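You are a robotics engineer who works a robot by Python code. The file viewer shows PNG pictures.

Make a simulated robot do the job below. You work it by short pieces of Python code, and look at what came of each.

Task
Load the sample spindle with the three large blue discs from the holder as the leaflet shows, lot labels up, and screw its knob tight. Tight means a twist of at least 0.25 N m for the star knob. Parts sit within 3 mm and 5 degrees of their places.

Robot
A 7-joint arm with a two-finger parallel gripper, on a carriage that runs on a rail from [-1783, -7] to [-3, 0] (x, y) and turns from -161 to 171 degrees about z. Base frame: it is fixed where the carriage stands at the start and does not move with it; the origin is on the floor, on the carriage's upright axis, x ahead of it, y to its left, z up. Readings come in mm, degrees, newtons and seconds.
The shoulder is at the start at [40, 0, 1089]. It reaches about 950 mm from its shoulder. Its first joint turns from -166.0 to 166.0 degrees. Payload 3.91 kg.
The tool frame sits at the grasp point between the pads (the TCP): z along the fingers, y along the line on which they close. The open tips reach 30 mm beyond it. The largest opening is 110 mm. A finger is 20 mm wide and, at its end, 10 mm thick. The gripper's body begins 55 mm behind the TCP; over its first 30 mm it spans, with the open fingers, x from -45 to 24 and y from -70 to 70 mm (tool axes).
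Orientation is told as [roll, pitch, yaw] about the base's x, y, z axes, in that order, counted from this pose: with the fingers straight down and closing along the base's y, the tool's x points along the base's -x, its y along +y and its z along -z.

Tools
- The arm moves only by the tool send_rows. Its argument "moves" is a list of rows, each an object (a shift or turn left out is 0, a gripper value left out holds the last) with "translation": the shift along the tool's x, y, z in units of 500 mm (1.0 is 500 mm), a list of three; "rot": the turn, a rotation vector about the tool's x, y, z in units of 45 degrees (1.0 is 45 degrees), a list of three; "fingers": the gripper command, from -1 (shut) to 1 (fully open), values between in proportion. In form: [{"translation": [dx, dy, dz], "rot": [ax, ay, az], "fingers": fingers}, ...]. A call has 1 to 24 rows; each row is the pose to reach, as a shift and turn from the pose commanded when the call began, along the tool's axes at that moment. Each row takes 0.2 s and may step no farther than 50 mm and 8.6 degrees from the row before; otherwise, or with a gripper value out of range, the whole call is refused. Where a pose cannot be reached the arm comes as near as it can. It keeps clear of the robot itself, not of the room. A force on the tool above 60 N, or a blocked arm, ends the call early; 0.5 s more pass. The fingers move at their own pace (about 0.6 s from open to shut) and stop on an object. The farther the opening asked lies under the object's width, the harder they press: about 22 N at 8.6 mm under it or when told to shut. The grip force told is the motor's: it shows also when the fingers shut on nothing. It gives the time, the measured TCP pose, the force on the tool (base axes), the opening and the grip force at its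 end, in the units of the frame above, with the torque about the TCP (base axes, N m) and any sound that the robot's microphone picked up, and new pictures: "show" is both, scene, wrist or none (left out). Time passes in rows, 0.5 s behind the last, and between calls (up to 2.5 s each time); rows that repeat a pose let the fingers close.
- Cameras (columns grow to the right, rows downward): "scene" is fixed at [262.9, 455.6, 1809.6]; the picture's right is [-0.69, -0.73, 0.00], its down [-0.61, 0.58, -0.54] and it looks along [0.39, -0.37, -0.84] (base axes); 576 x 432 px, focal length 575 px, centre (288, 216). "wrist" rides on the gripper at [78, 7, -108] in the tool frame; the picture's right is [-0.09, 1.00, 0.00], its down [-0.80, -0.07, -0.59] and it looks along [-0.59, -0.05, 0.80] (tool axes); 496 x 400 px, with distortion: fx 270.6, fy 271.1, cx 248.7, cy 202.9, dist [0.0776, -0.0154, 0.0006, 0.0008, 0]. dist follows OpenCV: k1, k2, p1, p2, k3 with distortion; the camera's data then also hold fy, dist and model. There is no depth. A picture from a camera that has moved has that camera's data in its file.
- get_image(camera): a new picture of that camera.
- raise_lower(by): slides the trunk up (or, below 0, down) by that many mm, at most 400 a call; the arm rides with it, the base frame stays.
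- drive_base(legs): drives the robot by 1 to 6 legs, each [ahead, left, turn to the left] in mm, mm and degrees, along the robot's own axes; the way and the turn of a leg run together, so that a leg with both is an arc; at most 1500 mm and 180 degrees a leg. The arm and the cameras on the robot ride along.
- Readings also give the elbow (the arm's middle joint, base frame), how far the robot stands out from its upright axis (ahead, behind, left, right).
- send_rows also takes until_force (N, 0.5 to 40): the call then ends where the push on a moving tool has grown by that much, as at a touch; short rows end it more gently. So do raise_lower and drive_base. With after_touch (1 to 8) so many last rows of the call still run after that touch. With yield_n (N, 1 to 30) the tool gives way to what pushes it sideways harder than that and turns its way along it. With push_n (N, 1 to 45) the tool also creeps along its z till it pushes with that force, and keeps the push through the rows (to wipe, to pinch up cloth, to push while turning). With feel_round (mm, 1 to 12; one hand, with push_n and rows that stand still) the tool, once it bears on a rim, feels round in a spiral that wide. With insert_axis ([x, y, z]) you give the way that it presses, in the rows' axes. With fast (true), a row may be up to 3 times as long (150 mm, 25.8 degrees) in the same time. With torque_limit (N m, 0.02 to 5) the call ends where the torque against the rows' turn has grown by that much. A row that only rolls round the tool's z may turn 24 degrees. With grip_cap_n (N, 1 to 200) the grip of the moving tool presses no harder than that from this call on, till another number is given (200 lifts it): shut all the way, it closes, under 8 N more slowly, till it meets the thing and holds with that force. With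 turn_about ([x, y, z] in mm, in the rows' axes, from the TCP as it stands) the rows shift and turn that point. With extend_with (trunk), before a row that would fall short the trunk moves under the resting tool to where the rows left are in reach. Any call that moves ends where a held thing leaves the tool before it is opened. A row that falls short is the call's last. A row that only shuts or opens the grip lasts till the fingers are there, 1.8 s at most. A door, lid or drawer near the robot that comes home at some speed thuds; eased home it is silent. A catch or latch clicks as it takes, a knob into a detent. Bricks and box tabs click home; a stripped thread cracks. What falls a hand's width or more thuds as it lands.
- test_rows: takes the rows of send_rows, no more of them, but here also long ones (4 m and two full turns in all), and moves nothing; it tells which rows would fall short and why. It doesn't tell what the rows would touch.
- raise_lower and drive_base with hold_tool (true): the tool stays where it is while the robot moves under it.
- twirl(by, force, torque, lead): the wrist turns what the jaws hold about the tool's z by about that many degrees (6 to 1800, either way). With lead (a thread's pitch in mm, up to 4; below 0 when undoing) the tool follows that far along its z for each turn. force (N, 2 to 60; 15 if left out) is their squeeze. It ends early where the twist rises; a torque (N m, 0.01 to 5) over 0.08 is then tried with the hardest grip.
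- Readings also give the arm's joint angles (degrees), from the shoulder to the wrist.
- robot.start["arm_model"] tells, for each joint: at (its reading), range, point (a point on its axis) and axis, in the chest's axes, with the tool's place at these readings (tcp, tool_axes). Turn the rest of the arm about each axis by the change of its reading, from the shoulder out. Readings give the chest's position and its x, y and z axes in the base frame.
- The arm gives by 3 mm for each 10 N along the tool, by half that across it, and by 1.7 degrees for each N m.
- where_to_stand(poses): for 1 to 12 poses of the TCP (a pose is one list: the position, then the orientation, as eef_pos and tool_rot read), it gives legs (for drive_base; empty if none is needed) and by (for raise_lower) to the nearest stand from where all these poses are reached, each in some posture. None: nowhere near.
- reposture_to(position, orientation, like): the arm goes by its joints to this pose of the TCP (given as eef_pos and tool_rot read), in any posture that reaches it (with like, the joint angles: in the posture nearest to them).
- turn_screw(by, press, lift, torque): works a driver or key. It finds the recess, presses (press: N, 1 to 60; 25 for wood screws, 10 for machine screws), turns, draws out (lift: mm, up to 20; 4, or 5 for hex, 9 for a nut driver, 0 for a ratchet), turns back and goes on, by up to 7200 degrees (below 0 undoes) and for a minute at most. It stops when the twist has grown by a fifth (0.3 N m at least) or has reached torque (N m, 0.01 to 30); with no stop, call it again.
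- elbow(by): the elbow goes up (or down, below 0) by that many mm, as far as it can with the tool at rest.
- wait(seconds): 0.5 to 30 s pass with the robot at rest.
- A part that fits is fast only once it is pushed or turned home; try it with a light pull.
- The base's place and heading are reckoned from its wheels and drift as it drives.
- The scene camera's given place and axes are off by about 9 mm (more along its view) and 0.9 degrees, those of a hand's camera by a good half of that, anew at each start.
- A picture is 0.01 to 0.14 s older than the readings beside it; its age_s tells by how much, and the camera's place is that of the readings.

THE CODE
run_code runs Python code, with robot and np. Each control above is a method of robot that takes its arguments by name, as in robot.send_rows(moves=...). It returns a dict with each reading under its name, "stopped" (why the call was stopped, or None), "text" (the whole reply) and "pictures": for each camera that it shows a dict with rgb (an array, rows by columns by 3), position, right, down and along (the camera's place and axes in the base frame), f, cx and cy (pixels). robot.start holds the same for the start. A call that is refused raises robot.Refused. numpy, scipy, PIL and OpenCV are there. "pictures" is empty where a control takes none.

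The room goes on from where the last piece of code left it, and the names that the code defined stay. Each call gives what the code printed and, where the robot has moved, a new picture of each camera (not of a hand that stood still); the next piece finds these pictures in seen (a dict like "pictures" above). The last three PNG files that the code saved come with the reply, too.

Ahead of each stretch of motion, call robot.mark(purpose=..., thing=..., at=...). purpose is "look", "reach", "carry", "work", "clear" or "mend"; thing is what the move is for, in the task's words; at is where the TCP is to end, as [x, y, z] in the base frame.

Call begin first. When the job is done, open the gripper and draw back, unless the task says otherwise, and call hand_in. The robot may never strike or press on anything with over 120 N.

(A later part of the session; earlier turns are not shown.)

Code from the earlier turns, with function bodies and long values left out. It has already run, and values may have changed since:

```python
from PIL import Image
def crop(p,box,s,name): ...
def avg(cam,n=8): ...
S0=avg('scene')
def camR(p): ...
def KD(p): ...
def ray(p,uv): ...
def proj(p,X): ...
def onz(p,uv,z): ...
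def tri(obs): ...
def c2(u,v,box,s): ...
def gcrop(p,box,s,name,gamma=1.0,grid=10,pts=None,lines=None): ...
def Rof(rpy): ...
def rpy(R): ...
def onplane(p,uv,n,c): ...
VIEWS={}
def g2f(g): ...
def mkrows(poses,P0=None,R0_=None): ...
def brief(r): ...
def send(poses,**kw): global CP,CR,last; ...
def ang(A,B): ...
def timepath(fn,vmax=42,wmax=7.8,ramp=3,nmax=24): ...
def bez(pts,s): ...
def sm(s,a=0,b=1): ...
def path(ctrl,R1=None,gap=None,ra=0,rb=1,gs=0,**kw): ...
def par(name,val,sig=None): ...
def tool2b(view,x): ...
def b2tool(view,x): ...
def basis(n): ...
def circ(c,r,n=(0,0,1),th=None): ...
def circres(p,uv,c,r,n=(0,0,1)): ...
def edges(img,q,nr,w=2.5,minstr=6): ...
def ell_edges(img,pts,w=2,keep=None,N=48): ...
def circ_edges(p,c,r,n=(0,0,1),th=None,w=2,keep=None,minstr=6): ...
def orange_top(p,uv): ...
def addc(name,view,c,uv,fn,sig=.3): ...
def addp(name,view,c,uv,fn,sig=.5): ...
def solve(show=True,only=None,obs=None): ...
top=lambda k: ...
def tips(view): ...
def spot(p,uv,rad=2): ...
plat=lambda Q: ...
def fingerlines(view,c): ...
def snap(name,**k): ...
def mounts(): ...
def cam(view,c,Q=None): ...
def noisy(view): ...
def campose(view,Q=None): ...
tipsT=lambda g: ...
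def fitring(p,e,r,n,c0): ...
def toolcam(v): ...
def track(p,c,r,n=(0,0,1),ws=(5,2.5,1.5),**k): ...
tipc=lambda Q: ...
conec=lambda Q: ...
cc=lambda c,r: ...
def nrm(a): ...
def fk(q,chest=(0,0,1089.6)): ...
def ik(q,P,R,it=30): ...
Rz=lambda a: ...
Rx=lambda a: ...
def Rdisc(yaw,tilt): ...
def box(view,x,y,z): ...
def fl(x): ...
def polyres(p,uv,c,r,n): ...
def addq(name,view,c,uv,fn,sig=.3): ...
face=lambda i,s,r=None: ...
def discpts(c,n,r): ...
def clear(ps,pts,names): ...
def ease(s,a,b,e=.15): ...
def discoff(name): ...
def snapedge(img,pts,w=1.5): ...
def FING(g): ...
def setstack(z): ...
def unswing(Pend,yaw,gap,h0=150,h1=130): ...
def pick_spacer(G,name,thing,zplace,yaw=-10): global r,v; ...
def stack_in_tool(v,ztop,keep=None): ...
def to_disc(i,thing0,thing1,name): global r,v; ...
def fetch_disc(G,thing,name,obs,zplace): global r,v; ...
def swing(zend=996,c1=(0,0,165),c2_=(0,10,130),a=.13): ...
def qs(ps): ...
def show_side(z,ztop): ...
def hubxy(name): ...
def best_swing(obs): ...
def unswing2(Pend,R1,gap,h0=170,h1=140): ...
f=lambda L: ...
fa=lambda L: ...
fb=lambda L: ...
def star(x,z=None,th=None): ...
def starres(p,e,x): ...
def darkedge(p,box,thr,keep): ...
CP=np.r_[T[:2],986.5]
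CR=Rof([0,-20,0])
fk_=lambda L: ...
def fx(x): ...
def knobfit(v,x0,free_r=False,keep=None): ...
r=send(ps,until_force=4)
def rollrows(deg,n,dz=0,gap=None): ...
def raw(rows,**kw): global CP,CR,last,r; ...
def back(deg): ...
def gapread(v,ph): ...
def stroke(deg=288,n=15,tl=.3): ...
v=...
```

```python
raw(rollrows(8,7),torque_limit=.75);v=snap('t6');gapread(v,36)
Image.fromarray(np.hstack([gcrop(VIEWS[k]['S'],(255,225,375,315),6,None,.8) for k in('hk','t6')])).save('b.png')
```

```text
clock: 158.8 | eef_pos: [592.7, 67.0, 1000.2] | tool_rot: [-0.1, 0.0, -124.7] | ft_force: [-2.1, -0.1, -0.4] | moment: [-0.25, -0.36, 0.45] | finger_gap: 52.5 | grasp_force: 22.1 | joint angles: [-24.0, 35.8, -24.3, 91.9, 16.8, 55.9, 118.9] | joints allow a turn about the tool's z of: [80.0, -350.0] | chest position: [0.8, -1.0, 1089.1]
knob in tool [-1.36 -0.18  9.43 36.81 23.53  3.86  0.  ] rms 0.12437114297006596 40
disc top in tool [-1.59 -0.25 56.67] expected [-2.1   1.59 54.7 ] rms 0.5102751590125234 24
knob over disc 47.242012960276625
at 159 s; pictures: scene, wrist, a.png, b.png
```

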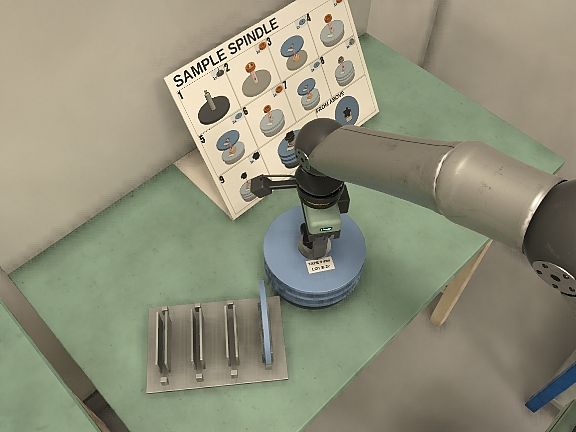

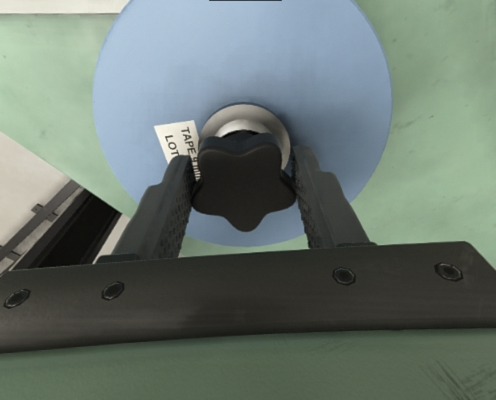

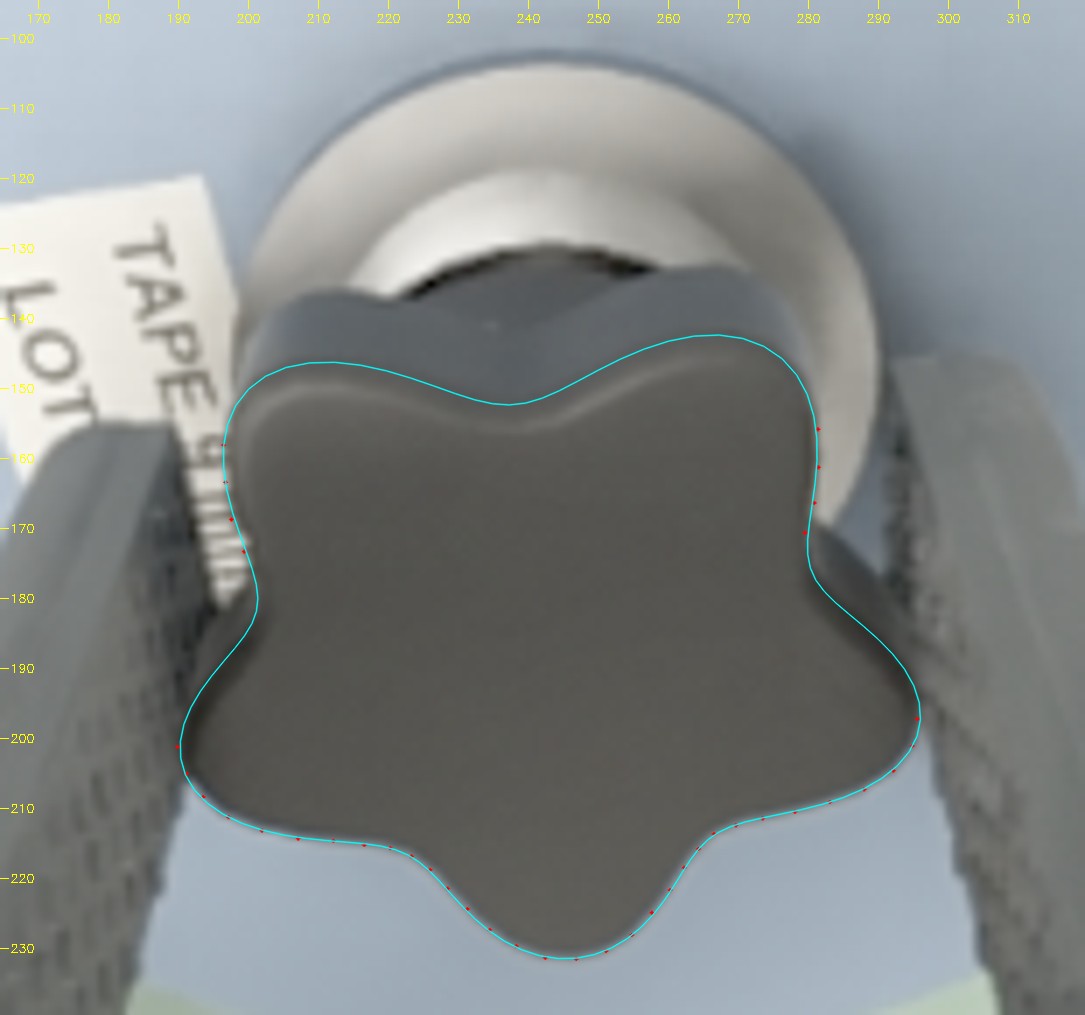

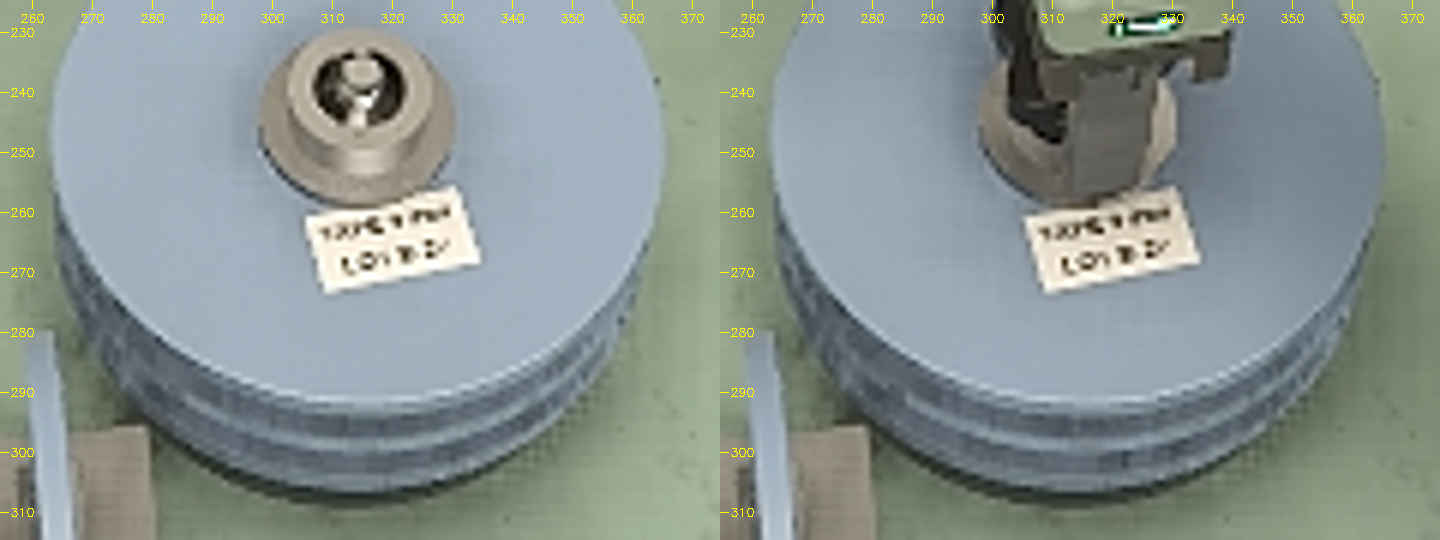

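```python
E=CP+[-70,-70,140]
robot.mark(purpose='clear',thing='star knob',at=fl(E))
ps=[(CP.copy(),CR,80)]+path([CP+[0,0,110],E],ramp=2)
r=send(ps);v=snap('end',n=6)
cs=cam('end','S')
gcrop(v['S'],(245,190,385,320),8,'a.png',.8)
gcrop(v['W'],(0,0,496,280),2.8,'b.png',.8)
d=np.abs(v['S']['f32']-S0['f32']).max(2);Image.fromarray(np.clip(d*4,0,255).astype(np.uint8)).resize((1152,864)).save('c.png')
```

```text
clock: 161.0 | eef_pos: [520.9, -3.2, 1142.0] | tool_rot: [0.2, 0.0, -125.4] | ft_force: [0.3, 0.1, 0.3] | moment: [0.03, 0.0, -0.01] | finger_gap: 80.3 | grasp_force: 0.0 | joint angles: [-24.1, 16.5, -30.0, 97.5, 8.8, 68.2, 117.4] | joints allow a turn about the tool's z of: [60.0, -300.0] | chest position: [0.7, -1.0, 1089.1]
stopped: None  cmd [ 522.7   -3.  1140.2] [  -0.1   -0.  -124.7]
at 161 s; pictures: scene, wrist, a.png, b.png, c.png
```

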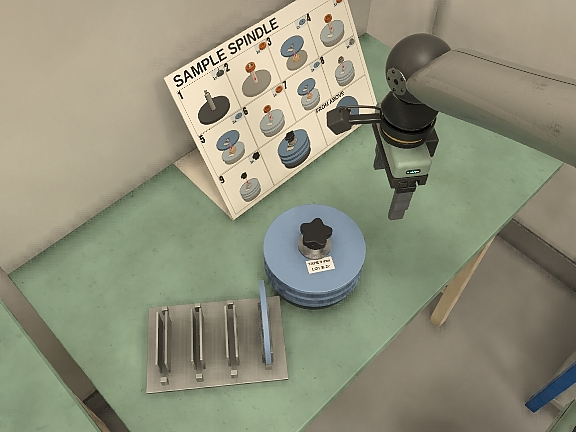

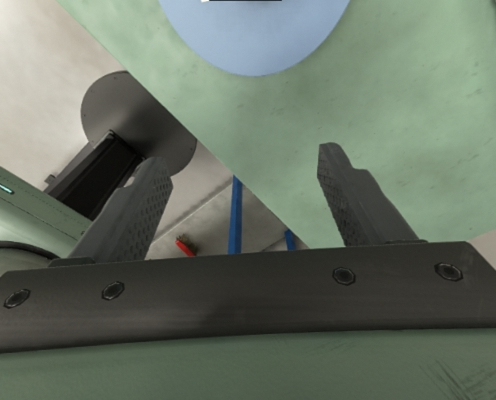

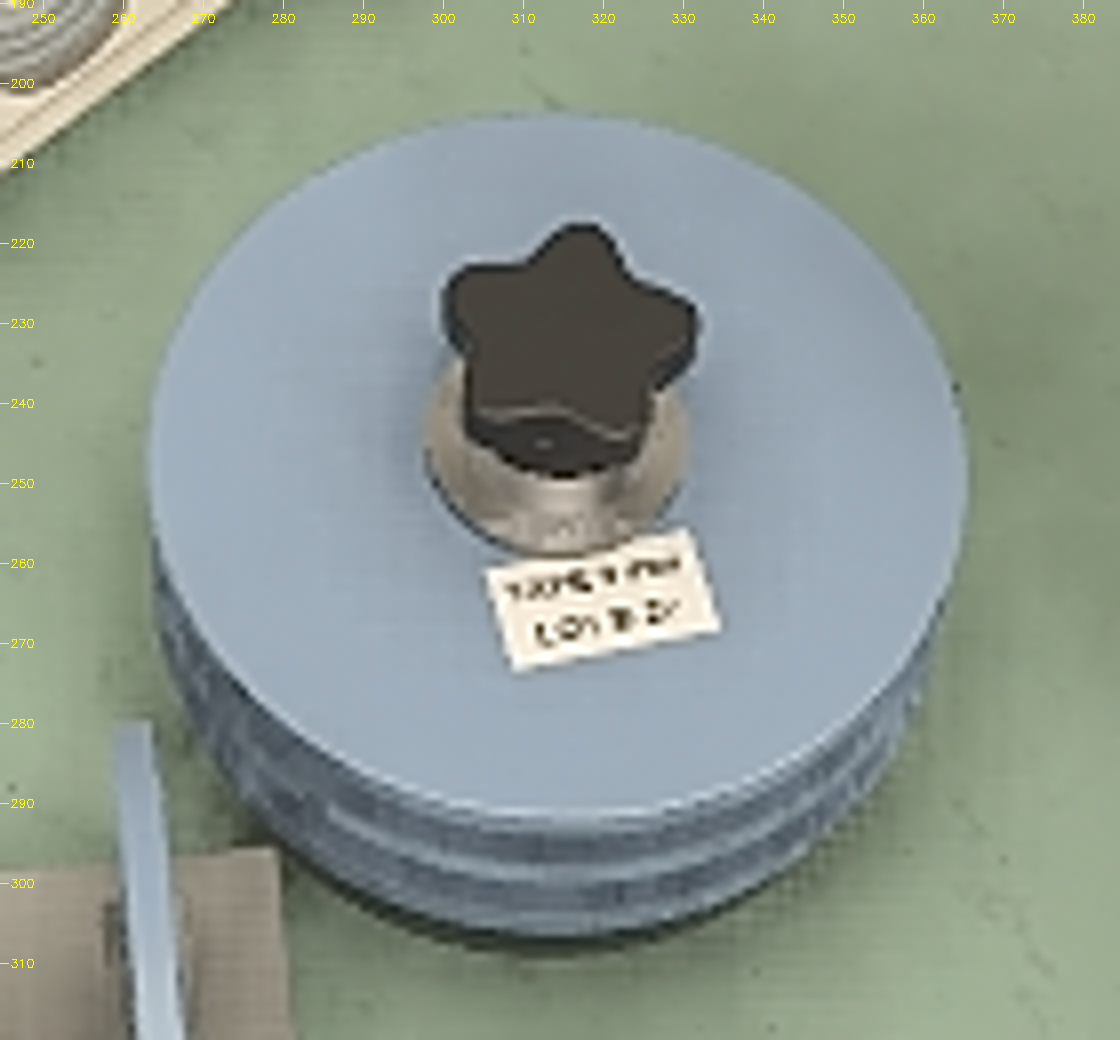

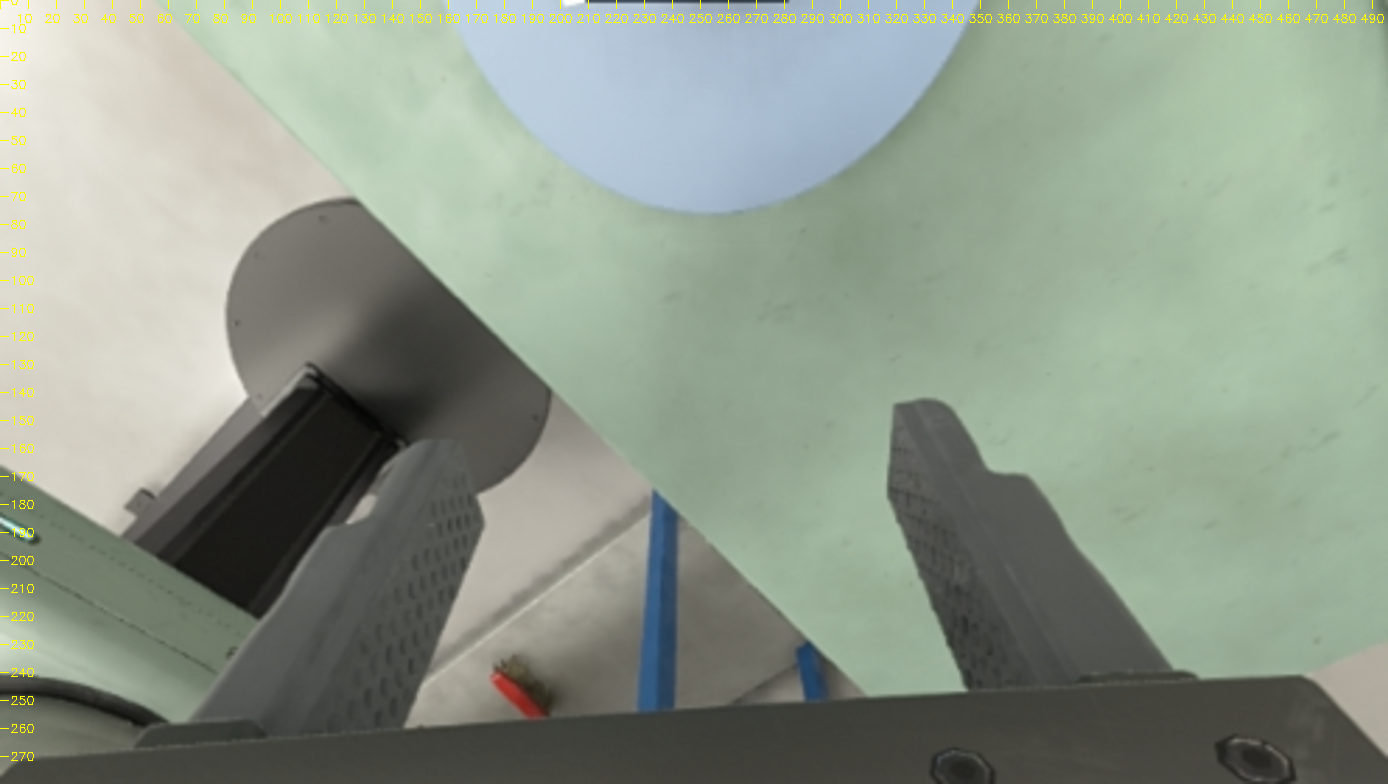

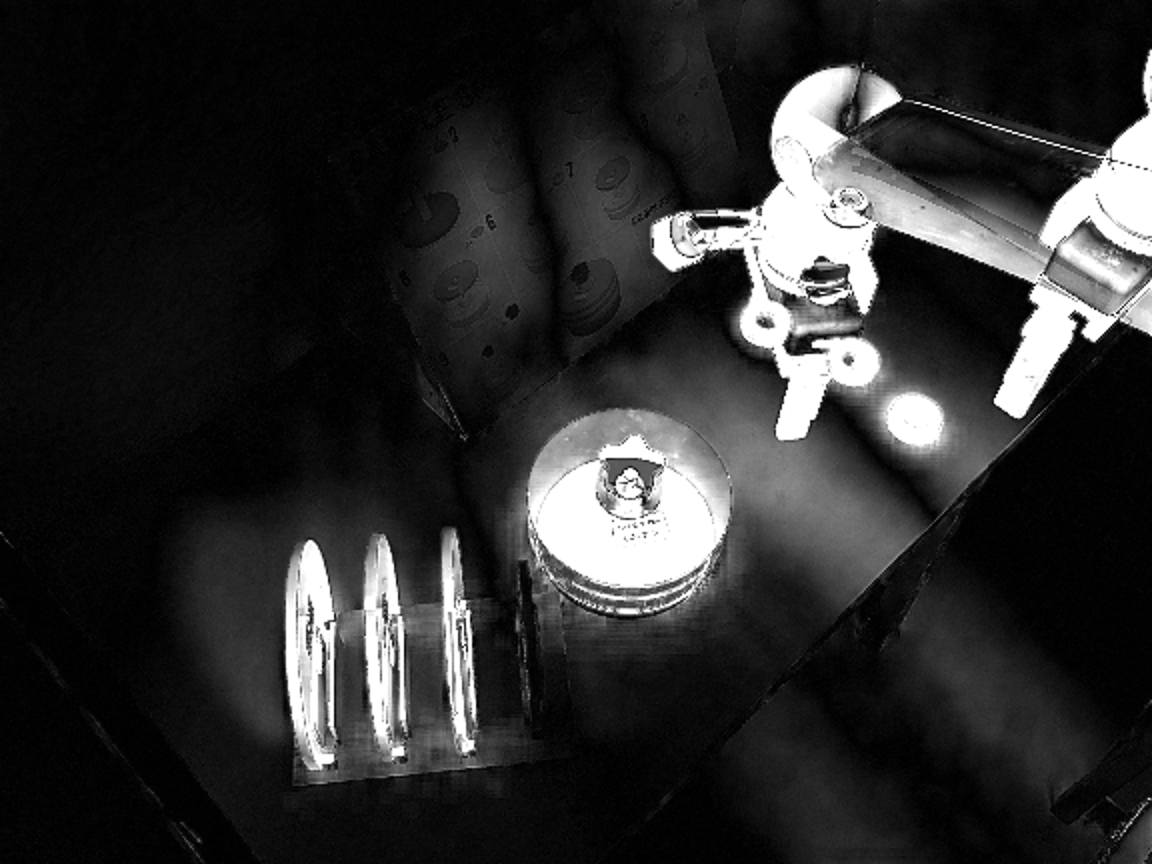

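Request:
hand_in()

```text
Handed in.
```

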